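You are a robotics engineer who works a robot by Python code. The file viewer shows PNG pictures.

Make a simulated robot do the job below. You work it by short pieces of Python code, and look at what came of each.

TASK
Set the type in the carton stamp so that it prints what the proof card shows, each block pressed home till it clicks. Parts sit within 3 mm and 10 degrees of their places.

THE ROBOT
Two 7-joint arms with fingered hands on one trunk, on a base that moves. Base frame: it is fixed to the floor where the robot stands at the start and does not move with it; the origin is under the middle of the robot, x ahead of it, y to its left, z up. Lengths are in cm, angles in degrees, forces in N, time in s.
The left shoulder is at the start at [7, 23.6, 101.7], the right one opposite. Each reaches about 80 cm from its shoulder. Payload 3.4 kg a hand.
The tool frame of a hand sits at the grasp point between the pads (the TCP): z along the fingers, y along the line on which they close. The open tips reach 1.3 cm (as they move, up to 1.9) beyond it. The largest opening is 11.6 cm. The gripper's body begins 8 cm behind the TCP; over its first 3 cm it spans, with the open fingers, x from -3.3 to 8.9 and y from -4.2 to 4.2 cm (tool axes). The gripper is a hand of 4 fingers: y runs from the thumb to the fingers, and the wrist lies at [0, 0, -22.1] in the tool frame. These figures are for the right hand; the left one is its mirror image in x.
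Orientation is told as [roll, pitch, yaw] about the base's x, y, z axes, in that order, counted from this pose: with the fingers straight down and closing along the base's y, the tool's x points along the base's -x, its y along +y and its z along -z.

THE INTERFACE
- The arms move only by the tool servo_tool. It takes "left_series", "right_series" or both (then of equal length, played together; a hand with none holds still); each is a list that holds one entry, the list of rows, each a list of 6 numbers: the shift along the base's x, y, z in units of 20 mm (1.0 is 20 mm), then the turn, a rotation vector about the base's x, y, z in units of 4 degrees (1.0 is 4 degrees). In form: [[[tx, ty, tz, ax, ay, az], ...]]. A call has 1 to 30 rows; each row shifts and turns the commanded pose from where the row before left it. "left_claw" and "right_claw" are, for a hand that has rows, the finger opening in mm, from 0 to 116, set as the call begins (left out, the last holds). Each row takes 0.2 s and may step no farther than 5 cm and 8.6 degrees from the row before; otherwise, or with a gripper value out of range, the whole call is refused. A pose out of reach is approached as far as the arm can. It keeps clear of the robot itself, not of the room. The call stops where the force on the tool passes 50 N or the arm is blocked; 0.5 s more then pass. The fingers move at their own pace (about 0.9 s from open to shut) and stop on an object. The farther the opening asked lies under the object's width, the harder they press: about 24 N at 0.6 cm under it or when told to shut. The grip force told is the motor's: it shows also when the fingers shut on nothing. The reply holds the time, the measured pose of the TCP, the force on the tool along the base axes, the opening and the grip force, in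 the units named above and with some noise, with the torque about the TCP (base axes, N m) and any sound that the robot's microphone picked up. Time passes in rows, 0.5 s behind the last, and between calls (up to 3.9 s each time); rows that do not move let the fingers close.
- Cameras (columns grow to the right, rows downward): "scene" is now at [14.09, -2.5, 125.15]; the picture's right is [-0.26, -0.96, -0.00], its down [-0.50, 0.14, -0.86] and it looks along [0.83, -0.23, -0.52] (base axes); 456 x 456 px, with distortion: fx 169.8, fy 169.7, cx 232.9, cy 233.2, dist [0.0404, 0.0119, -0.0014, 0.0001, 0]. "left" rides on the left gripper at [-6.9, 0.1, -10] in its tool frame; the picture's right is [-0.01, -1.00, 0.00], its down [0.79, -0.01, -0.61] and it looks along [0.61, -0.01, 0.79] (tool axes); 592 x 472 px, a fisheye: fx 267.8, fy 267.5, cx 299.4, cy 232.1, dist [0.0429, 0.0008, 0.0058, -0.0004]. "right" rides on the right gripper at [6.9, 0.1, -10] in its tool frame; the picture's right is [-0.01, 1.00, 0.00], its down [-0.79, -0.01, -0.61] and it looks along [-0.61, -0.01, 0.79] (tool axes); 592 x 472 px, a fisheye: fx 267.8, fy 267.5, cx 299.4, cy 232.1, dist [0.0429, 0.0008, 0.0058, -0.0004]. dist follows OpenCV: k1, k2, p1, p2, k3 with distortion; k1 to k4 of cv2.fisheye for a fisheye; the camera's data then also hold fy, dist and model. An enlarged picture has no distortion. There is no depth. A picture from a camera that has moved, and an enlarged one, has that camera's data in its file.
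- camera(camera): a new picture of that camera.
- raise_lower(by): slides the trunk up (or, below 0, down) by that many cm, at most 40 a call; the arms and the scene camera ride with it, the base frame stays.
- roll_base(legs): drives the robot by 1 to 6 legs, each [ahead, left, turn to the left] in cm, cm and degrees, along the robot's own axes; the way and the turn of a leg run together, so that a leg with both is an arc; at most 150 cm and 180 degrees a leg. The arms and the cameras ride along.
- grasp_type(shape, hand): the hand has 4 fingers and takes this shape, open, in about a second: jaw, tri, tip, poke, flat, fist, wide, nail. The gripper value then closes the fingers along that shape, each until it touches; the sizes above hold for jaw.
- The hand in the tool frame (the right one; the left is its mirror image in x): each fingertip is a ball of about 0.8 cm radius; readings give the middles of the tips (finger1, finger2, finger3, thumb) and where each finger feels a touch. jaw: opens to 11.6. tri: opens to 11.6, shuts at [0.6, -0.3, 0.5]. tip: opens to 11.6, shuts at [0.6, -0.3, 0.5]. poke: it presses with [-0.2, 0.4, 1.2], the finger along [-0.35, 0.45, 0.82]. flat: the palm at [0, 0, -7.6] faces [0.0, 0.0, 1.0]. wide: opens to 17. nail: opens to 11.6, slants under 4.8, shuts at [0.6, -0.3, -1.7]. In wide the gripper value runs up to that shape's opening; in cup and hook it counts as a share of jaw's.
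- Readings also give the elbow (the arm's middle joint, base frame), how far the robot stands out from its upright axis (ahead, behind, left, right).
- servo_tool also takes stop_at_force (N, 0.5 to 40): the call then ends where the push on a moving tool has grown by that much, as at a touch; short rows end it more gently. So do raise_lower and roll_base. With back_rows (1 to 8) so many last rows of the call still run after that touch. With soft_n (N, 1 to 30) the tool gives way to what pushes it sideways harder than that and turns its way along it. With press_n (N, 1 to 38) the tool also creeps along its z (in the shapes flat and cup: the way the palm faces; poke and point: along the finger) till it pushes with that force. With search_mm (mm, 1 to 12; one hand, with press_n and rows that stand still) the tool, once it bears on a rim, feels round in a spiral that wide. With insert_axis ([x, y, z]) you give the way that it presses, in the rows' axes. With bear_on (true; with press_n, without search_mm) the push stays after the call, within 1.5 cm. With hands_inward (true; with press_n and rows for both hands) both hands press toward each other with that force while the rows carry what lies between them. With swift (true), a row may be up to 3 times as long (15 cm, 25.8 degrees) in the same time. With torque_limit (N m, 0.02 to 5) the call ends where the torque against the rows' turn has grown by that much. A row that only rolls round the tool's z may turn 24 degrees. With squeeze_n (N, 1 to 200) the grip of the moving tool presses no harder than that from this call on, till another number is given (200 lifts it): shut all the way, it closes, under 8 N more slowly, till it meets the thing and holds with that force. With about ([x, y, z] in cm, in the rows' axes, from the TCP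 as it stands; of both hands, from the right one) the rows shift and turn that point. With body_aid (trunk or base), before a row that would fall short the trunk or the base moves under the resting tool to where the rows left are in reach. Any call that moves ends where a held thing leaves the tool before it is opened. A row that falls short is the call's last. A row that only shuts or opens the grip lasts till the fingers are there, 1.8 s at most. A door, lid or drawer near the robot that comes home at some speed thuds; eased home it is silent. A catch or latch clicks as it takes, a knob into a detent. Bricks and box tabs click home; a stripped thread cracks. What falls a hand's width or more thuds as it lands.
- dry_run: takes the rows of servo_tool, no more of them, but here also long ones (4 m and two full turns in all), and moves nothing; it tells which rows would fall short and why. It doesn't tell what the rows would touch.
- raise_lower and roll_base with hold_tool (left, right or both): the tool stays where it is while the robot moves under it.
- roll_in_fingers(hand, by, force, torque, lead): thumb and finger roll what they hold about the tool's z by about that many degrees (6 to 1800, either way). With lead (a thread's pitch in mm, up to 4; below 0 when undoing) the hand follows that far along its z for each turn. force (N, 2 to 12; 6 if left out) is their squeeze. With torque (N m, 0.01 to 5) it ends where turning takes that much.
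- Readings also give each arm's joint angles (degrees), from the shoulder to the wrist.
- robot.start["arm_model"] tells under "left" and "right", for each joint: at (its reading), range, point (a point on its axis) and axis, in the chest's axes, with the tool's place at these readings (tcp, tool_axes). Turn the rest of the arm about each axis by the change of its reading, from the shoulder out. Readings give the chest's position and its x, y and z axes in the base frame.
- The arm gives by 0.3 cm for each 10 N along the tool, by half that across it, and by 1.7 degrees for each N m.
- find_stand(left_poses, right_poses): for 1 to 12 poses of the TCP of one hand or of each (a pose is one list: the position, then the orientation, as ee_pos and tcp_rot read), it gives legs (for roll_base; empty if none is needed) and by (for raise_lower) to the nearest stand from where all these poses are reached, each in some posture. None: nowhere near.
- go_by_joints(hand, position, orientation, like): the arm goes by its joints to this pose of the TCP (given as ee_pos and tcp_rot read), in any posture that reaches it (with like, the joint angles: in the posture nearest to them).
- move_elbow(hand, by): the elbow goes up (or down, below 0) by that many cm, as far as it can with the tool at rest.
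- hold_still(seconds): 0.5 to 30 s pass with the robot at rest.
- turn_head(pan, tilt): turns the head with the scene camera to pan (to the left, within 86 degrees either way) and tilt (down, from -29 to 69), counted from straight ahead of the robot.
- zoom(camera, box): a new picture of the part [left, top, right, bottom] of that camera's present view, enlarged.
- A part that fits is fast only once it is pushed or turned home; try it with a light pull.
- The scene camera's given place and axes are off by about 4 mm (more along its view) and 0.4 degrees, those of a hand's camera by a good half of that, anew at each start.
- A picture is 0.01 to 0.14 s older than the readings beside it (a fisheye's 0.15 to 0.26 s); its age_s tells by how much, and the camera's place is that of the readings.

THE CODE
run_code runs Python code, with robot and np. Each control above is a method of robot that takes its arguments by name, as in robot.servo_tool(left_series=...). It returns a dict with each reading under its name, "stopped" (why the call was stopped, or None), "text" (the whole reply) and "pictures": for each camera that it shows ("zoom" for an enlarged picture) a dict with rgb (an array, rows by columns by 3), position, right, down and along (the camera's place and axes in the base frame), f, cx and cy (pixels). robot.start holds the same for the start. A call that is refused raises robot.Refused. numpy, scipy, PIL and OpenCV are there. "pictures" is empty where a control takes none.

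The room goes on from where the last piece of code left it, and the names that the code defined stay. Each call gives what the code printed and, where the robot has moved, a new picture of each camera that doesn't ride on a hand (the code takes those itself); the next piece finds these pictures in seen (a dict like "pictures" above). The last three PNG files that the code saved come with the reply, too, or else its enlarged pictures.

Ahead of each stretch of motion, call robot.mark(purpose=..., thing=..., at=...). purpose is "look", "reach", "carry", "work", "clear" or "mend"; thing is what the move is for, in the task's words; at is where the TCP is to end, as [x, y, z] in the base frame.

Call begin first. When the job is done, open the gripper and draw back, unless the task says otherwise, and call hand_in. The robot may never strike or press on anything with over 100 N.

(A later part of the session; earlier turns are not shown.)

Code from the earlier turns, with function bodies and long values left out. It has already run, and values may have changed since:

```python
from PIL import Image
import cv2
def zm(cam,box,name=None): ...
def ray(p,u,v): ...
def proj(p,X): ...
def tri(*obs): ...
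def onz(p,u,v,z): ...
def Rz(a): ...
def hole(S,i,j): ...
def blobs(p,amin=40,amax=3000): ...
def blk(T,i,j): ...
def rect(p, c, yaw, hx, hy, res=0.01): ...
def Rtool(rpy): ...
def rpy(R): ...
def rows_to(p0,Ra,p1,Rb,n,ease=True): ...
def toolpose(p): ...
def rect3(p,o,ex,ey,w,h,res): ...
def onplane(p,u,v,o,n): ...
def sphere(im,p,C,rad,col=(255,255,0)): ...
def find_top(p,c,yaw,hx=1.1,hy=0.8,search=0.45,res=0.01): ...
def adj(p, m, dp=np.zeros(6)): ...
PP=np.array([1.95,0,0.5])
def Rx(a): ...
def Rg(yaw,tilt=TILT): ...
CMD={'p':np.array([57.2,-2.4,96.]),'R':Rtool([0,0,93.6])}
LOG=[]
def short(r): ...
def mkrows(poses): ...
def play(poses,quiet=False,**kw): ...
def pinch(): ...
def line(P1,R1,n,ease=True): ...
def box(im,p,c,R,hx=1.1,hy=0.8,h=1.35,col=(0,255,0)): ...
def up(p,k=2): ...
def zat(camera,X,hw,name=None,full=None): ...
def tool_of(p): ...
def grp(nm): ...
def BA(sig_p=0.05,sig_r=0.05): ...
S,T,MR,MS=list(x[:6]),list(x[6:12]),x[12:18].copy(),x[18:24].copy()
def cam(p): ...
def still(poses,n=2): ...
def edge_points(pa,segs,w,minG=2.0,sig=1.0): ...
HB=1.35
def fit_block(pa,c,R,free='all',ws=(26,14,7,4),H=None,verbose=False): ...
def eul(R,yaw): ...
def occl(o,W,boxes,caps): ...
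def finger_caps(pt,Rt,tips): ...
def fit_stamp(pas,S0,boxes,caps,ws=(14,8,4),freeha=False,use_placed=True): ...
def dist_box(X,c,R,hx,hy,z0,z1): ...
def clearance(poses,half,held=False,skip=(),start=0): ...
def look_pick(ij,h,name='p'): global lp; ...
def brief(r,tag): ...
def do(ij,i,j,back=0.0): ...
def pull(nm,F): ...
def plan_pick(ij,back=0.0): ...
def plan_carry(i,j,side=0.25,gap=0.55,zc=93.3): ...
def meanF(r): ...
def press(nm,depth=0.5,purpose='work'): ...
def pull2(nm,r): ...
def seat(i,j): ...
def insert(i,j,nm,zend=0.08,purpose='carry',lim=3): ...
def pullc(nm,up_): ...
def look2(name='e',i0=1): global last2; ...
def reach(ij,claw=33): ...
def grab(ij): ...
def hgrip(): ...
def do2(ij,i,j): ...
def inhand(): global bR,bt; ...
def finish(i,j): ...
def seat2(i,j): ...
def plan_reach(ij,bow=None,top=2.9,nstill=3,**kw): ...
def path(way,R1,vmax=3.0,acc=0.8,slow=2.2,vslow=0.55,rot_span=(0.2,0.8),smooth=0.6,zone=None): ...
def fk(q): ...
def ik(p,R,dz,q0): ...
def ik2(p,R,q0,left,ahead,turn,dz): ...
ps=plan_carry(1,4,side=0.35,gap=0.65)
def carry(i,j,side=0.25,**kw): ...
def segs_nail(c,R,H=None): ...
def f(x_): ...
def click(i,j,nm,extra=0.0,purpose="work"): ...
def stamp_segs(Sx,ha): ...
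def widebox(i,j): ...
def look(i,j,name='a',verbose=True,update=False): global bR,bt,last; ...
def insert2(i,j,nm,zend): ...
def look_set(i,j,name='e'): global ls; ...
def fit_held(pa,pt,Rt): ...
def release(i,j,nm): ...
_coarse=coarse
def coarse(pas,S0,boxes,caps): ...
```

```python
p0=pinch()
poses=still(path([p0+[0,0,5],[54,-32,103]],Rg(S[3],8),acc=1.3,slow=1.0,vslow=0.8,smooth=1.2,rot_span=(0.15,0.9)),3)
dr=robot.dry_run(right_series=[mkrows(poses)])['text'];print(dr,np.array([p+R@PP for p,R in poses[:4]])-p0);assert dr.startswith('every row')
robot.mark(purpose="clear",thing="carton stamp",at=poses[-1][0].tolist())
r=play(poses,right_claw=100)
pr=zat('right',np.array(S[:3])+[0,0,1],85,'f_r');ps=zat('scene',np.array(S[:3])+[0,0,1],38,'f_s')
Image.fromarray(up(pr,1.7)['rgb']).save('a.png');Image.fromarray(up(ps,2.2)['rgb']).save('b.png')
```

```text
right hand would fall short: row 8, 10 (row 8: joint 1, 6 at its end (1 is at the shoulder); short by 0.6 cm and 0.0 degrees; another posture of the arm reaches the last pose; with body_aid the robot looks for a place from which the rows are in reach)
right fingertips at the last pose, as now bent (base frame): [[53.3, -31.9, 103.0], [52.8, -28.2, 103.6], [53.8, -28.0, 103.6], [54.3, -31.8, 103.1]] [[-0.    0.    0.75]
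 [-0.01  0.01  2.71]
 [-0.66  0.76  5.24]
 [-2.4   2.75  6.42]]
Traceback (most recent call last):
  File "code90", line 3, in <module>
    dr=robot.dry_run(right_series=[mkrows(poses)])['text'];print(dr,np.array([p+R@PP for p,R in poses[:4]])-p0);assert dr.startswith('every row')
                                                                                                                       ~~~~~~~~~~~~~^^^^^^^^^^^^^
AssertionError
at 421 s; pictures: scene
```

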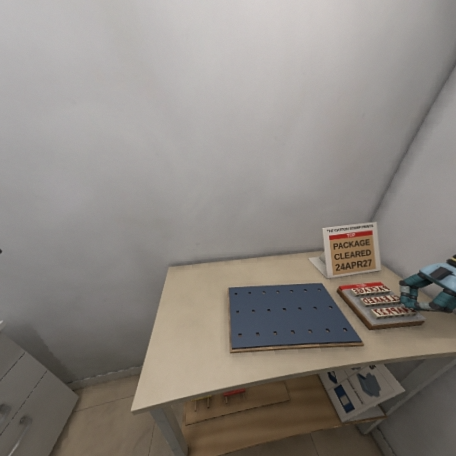

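```python
ok=None
for tgt,tl in(([57,-36,103],0),([59,-36,102],0),([60,-34,102],0),([60,-30,101],0)):
    poses=still(path([p0+[0,0,4],tgt],Rg(S[3],tl),vmax=2.2,acc=1.2,slow=1.0,vslow=0.8,smooth=1.0,rot_span=(0.08,0.85)),3)
    try: dr=robot.dry_run(right_series=[mkrows(poses)])['text']
    except robot.Refused as ex: print(ex);continue
    mx=np.abs(np.array(mkrows(poses))[:,3:]).max()*4;print(tgt,len(poses),round(mx,1),dr[:120])
    if dr.startswith('every row') and mx<8.4: ok=poses;break
assert ok
robot.mark(purpose="clear",thing="carton stamp",at=ok[-1][0].tolist())
r=play(ok,right_claw=100)
pr=zat('right',np.array(S[:3])+[0,0,1],85,'f_r');ps=zat('scene',np.array(S[:3])+[0,0,1],38,'f_s')
Image.fromarray(up(pr,1.7)['rgb']).save('a.png');Image.fromarray(up(ps,2.2)['rgb']).save('b.png')
```

```text
[57, -36, 103] 14 6.2 right hand would fall short: row 9, 11 (row 9: joint 1, 6 at its end (1 is at the shoulder); short by 1.1 cm and 0.0 deg
[59, -36, 102] 13 6.8 every row is in reach
right fingertips at the last pose, as now bent (base frame): [[58.3, -35.9, 102.0], [57.8, -32.1, 
time 423.6 | ee_pos [58.46, -33.77, 102.48] | tcp_rot [0.2, 0.1, 98.1] | ft_force [0.1, -0.6, -0.4] | torque [-0.02, 0.01, -0.02] | width 9.85 | finger_force 0.0 | fingertips [[1.88, 5.69, 0.49], [-1.82, 5.77, 0.38], [-1.96, -5.79, 0.53], [1.84, -5.83, 0.34]] | stopped None ['right_mean force: [0.01, -0.06, 0.11]']
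at 424 s; pictures: scene, a.png, b.png
```

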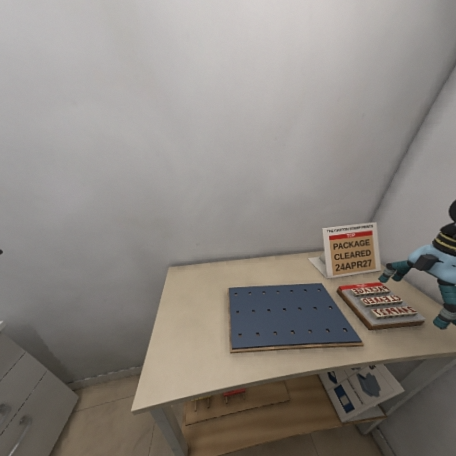

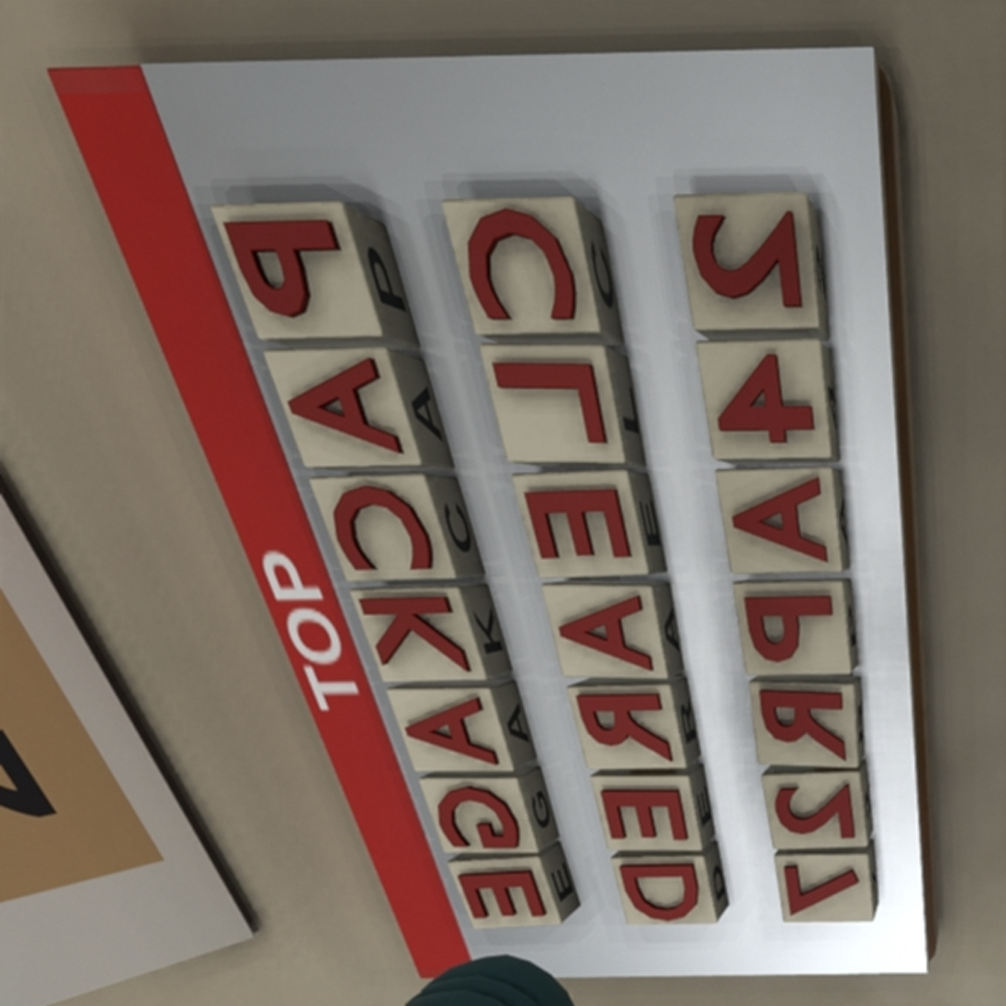

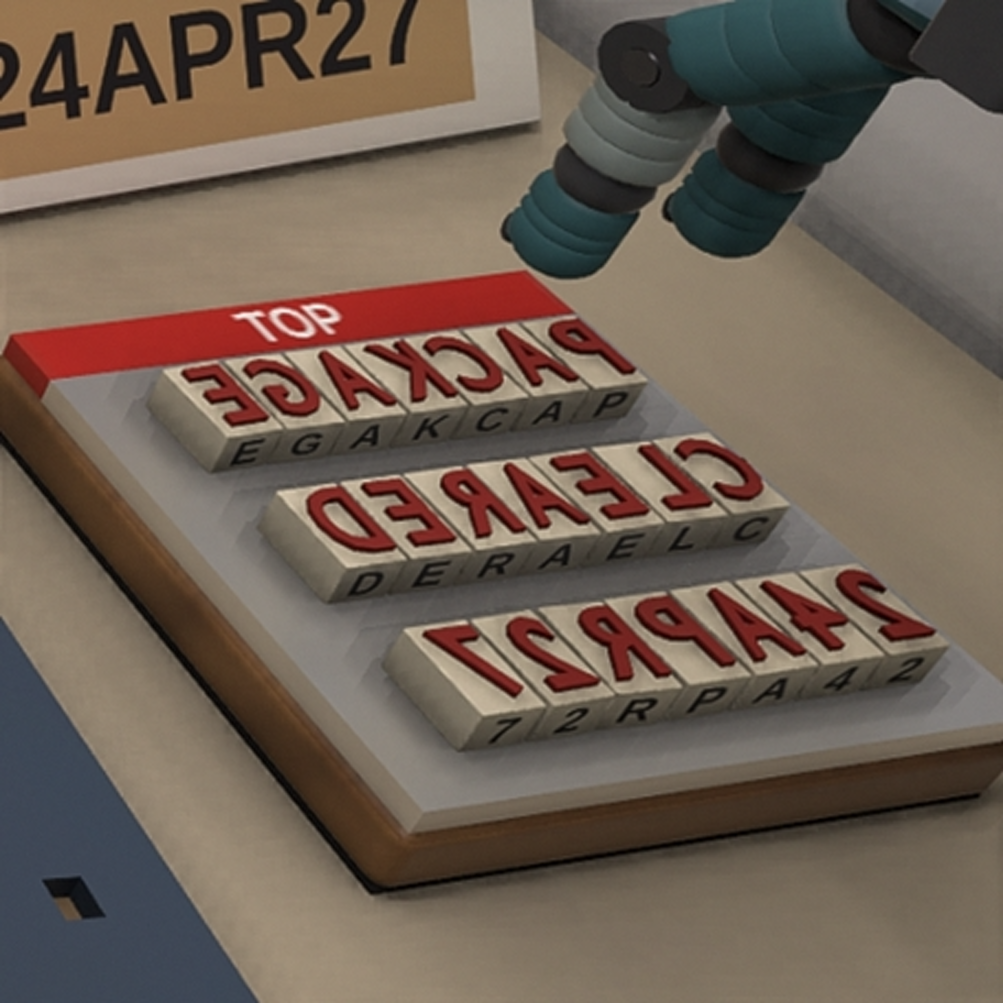

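```python
pa=cam(pr);S1=_coarse([pa],S,[],[],0.4,0.35);Hf,Rs,inf=fit_stamp([pa],S1,[],[],ws=(10,6,4));print(inf)
im=rect(pa,Hf(1,3)+[0,0,HB],S[3]+inf['q'][3],7.5,7.5,0.02)[:,::-1]
card=zat('scene',np.array([82.5,-40,95]),38)['rgb']
Image.fromarray(np.hstack([im,cv2.resize(card,(751,751))])).save('a.png')
rows_=[]
for i in range(3):
    p=adj(zat('scene',hole(S,i,3)+[0,0,1],26),MS)
    rows_.append(rect3(p,Hf(i,3)+Rs@[-1.1,0,0.7],-Rs[:,1],-Rs[:,2],6.6,1.3,0.01))
im2=np.clip(np.vstack(rows_)*1.5,0,255).astype(np.uint8);Image.fromarray(im2).save('b.png')
# near top edge of each block against the model, from the hand camera (a loose block rests 0.9 mm high)
for i in range(3):
    out=[]
    for j in range(7):
        c0=Hf(i,j)+[0,0,HB];E=edge_points(pa,[(c0+Rs@[-1.1,-.6,0],c0+Rs@[-1.1,.6,0],9,1,c0)],4)
        out.append(np.median([(Rs.T@(onplane(pa,*e[2],c0,Rs[:,2])-c0))[0]+1.1 for e in E]))
    print(i,np.round(np.array(out)*10,2),'mm')
```

```text
{'q': [0.003, 0.002, 0.025, -0.07, -0.082, 0.175, 0.0], 'n': 169, 'good': 165, 'rms': 0.23, 'sd': [0.008, 0.009, 0.042]}
0 [-0.02  0.17  0.21  0.2   0.13  0.23  0.24] mm
1 [0.06 0.06 0.1  0.11 0.05 0.11 0.15] mm
2 [0.12 0.03 0.07 0.06 0.02 0.1  0.05] mm
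at 424 s; pictures: a.png, b.png
```

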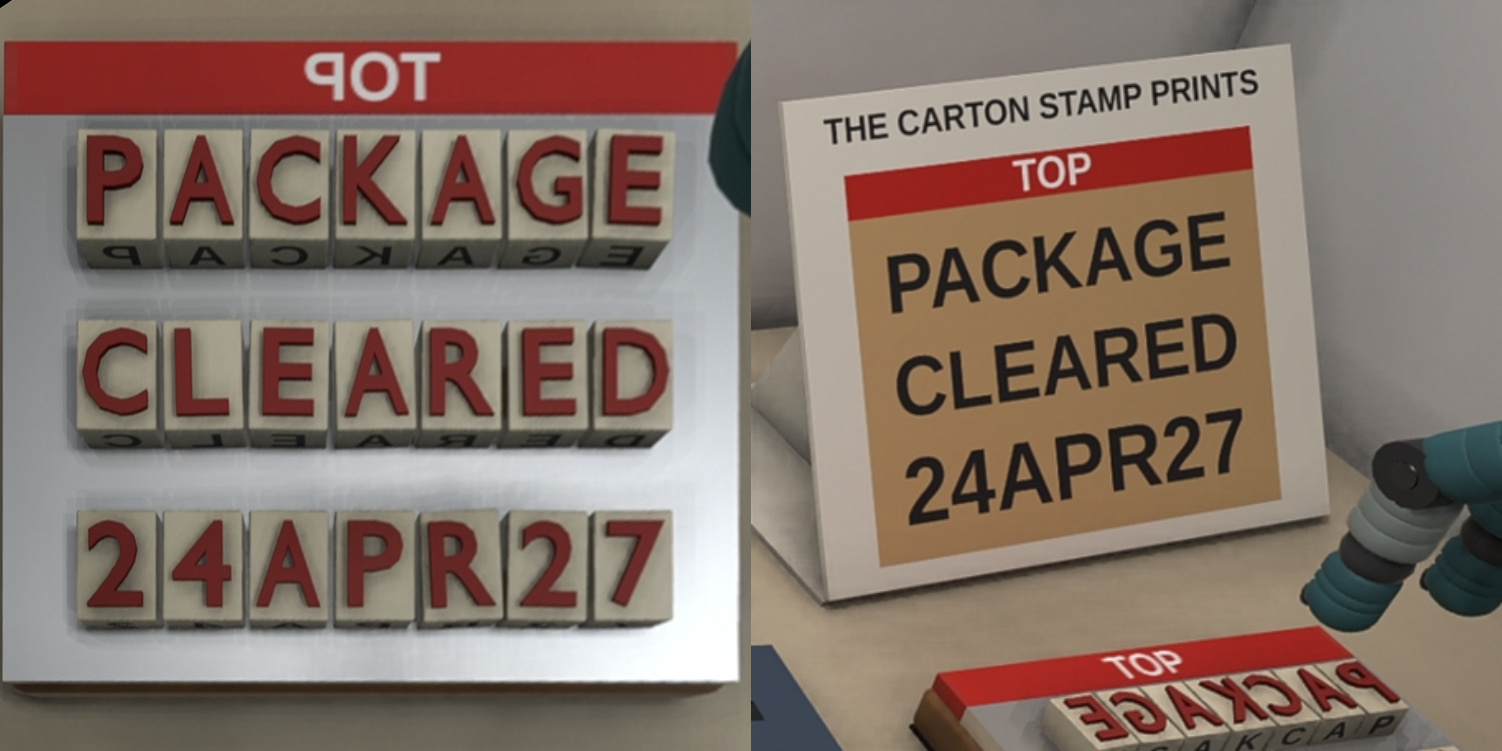

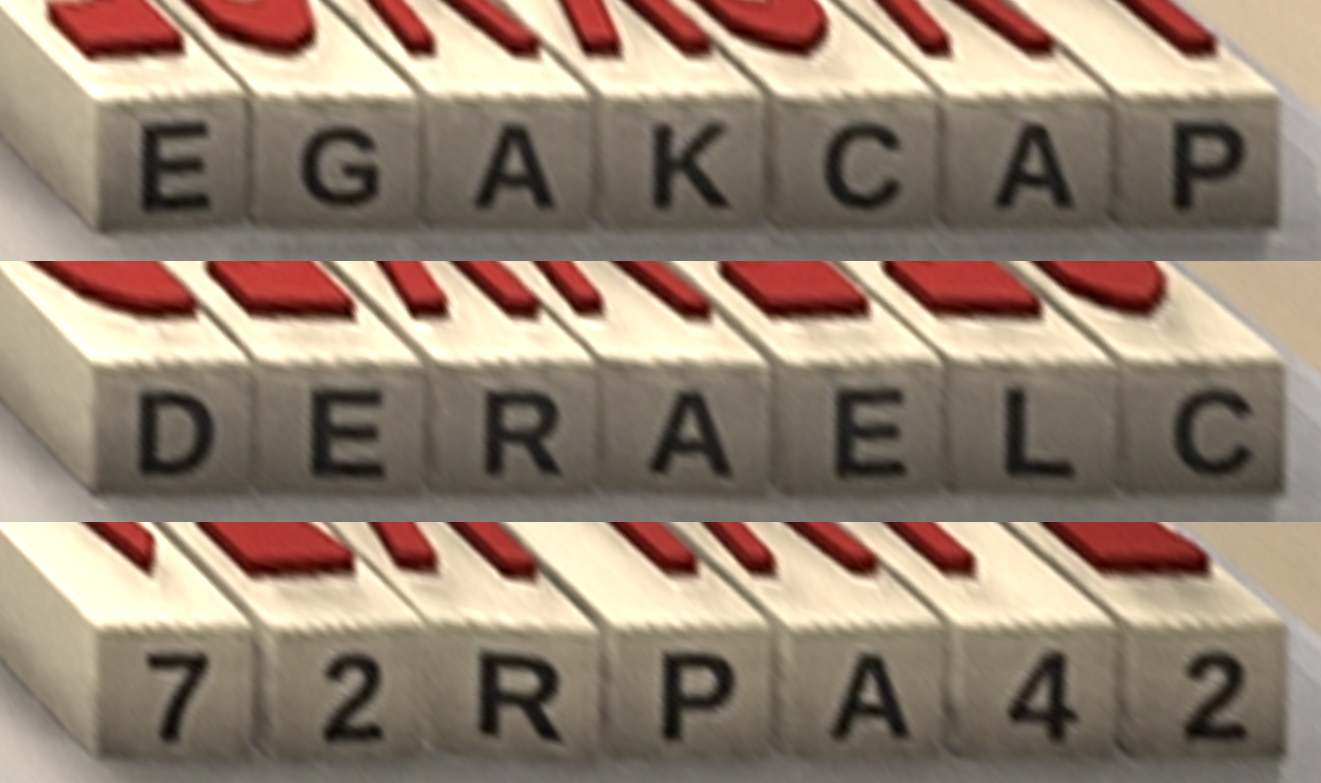

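Request:
hand_in()

```text
Handed in.
```

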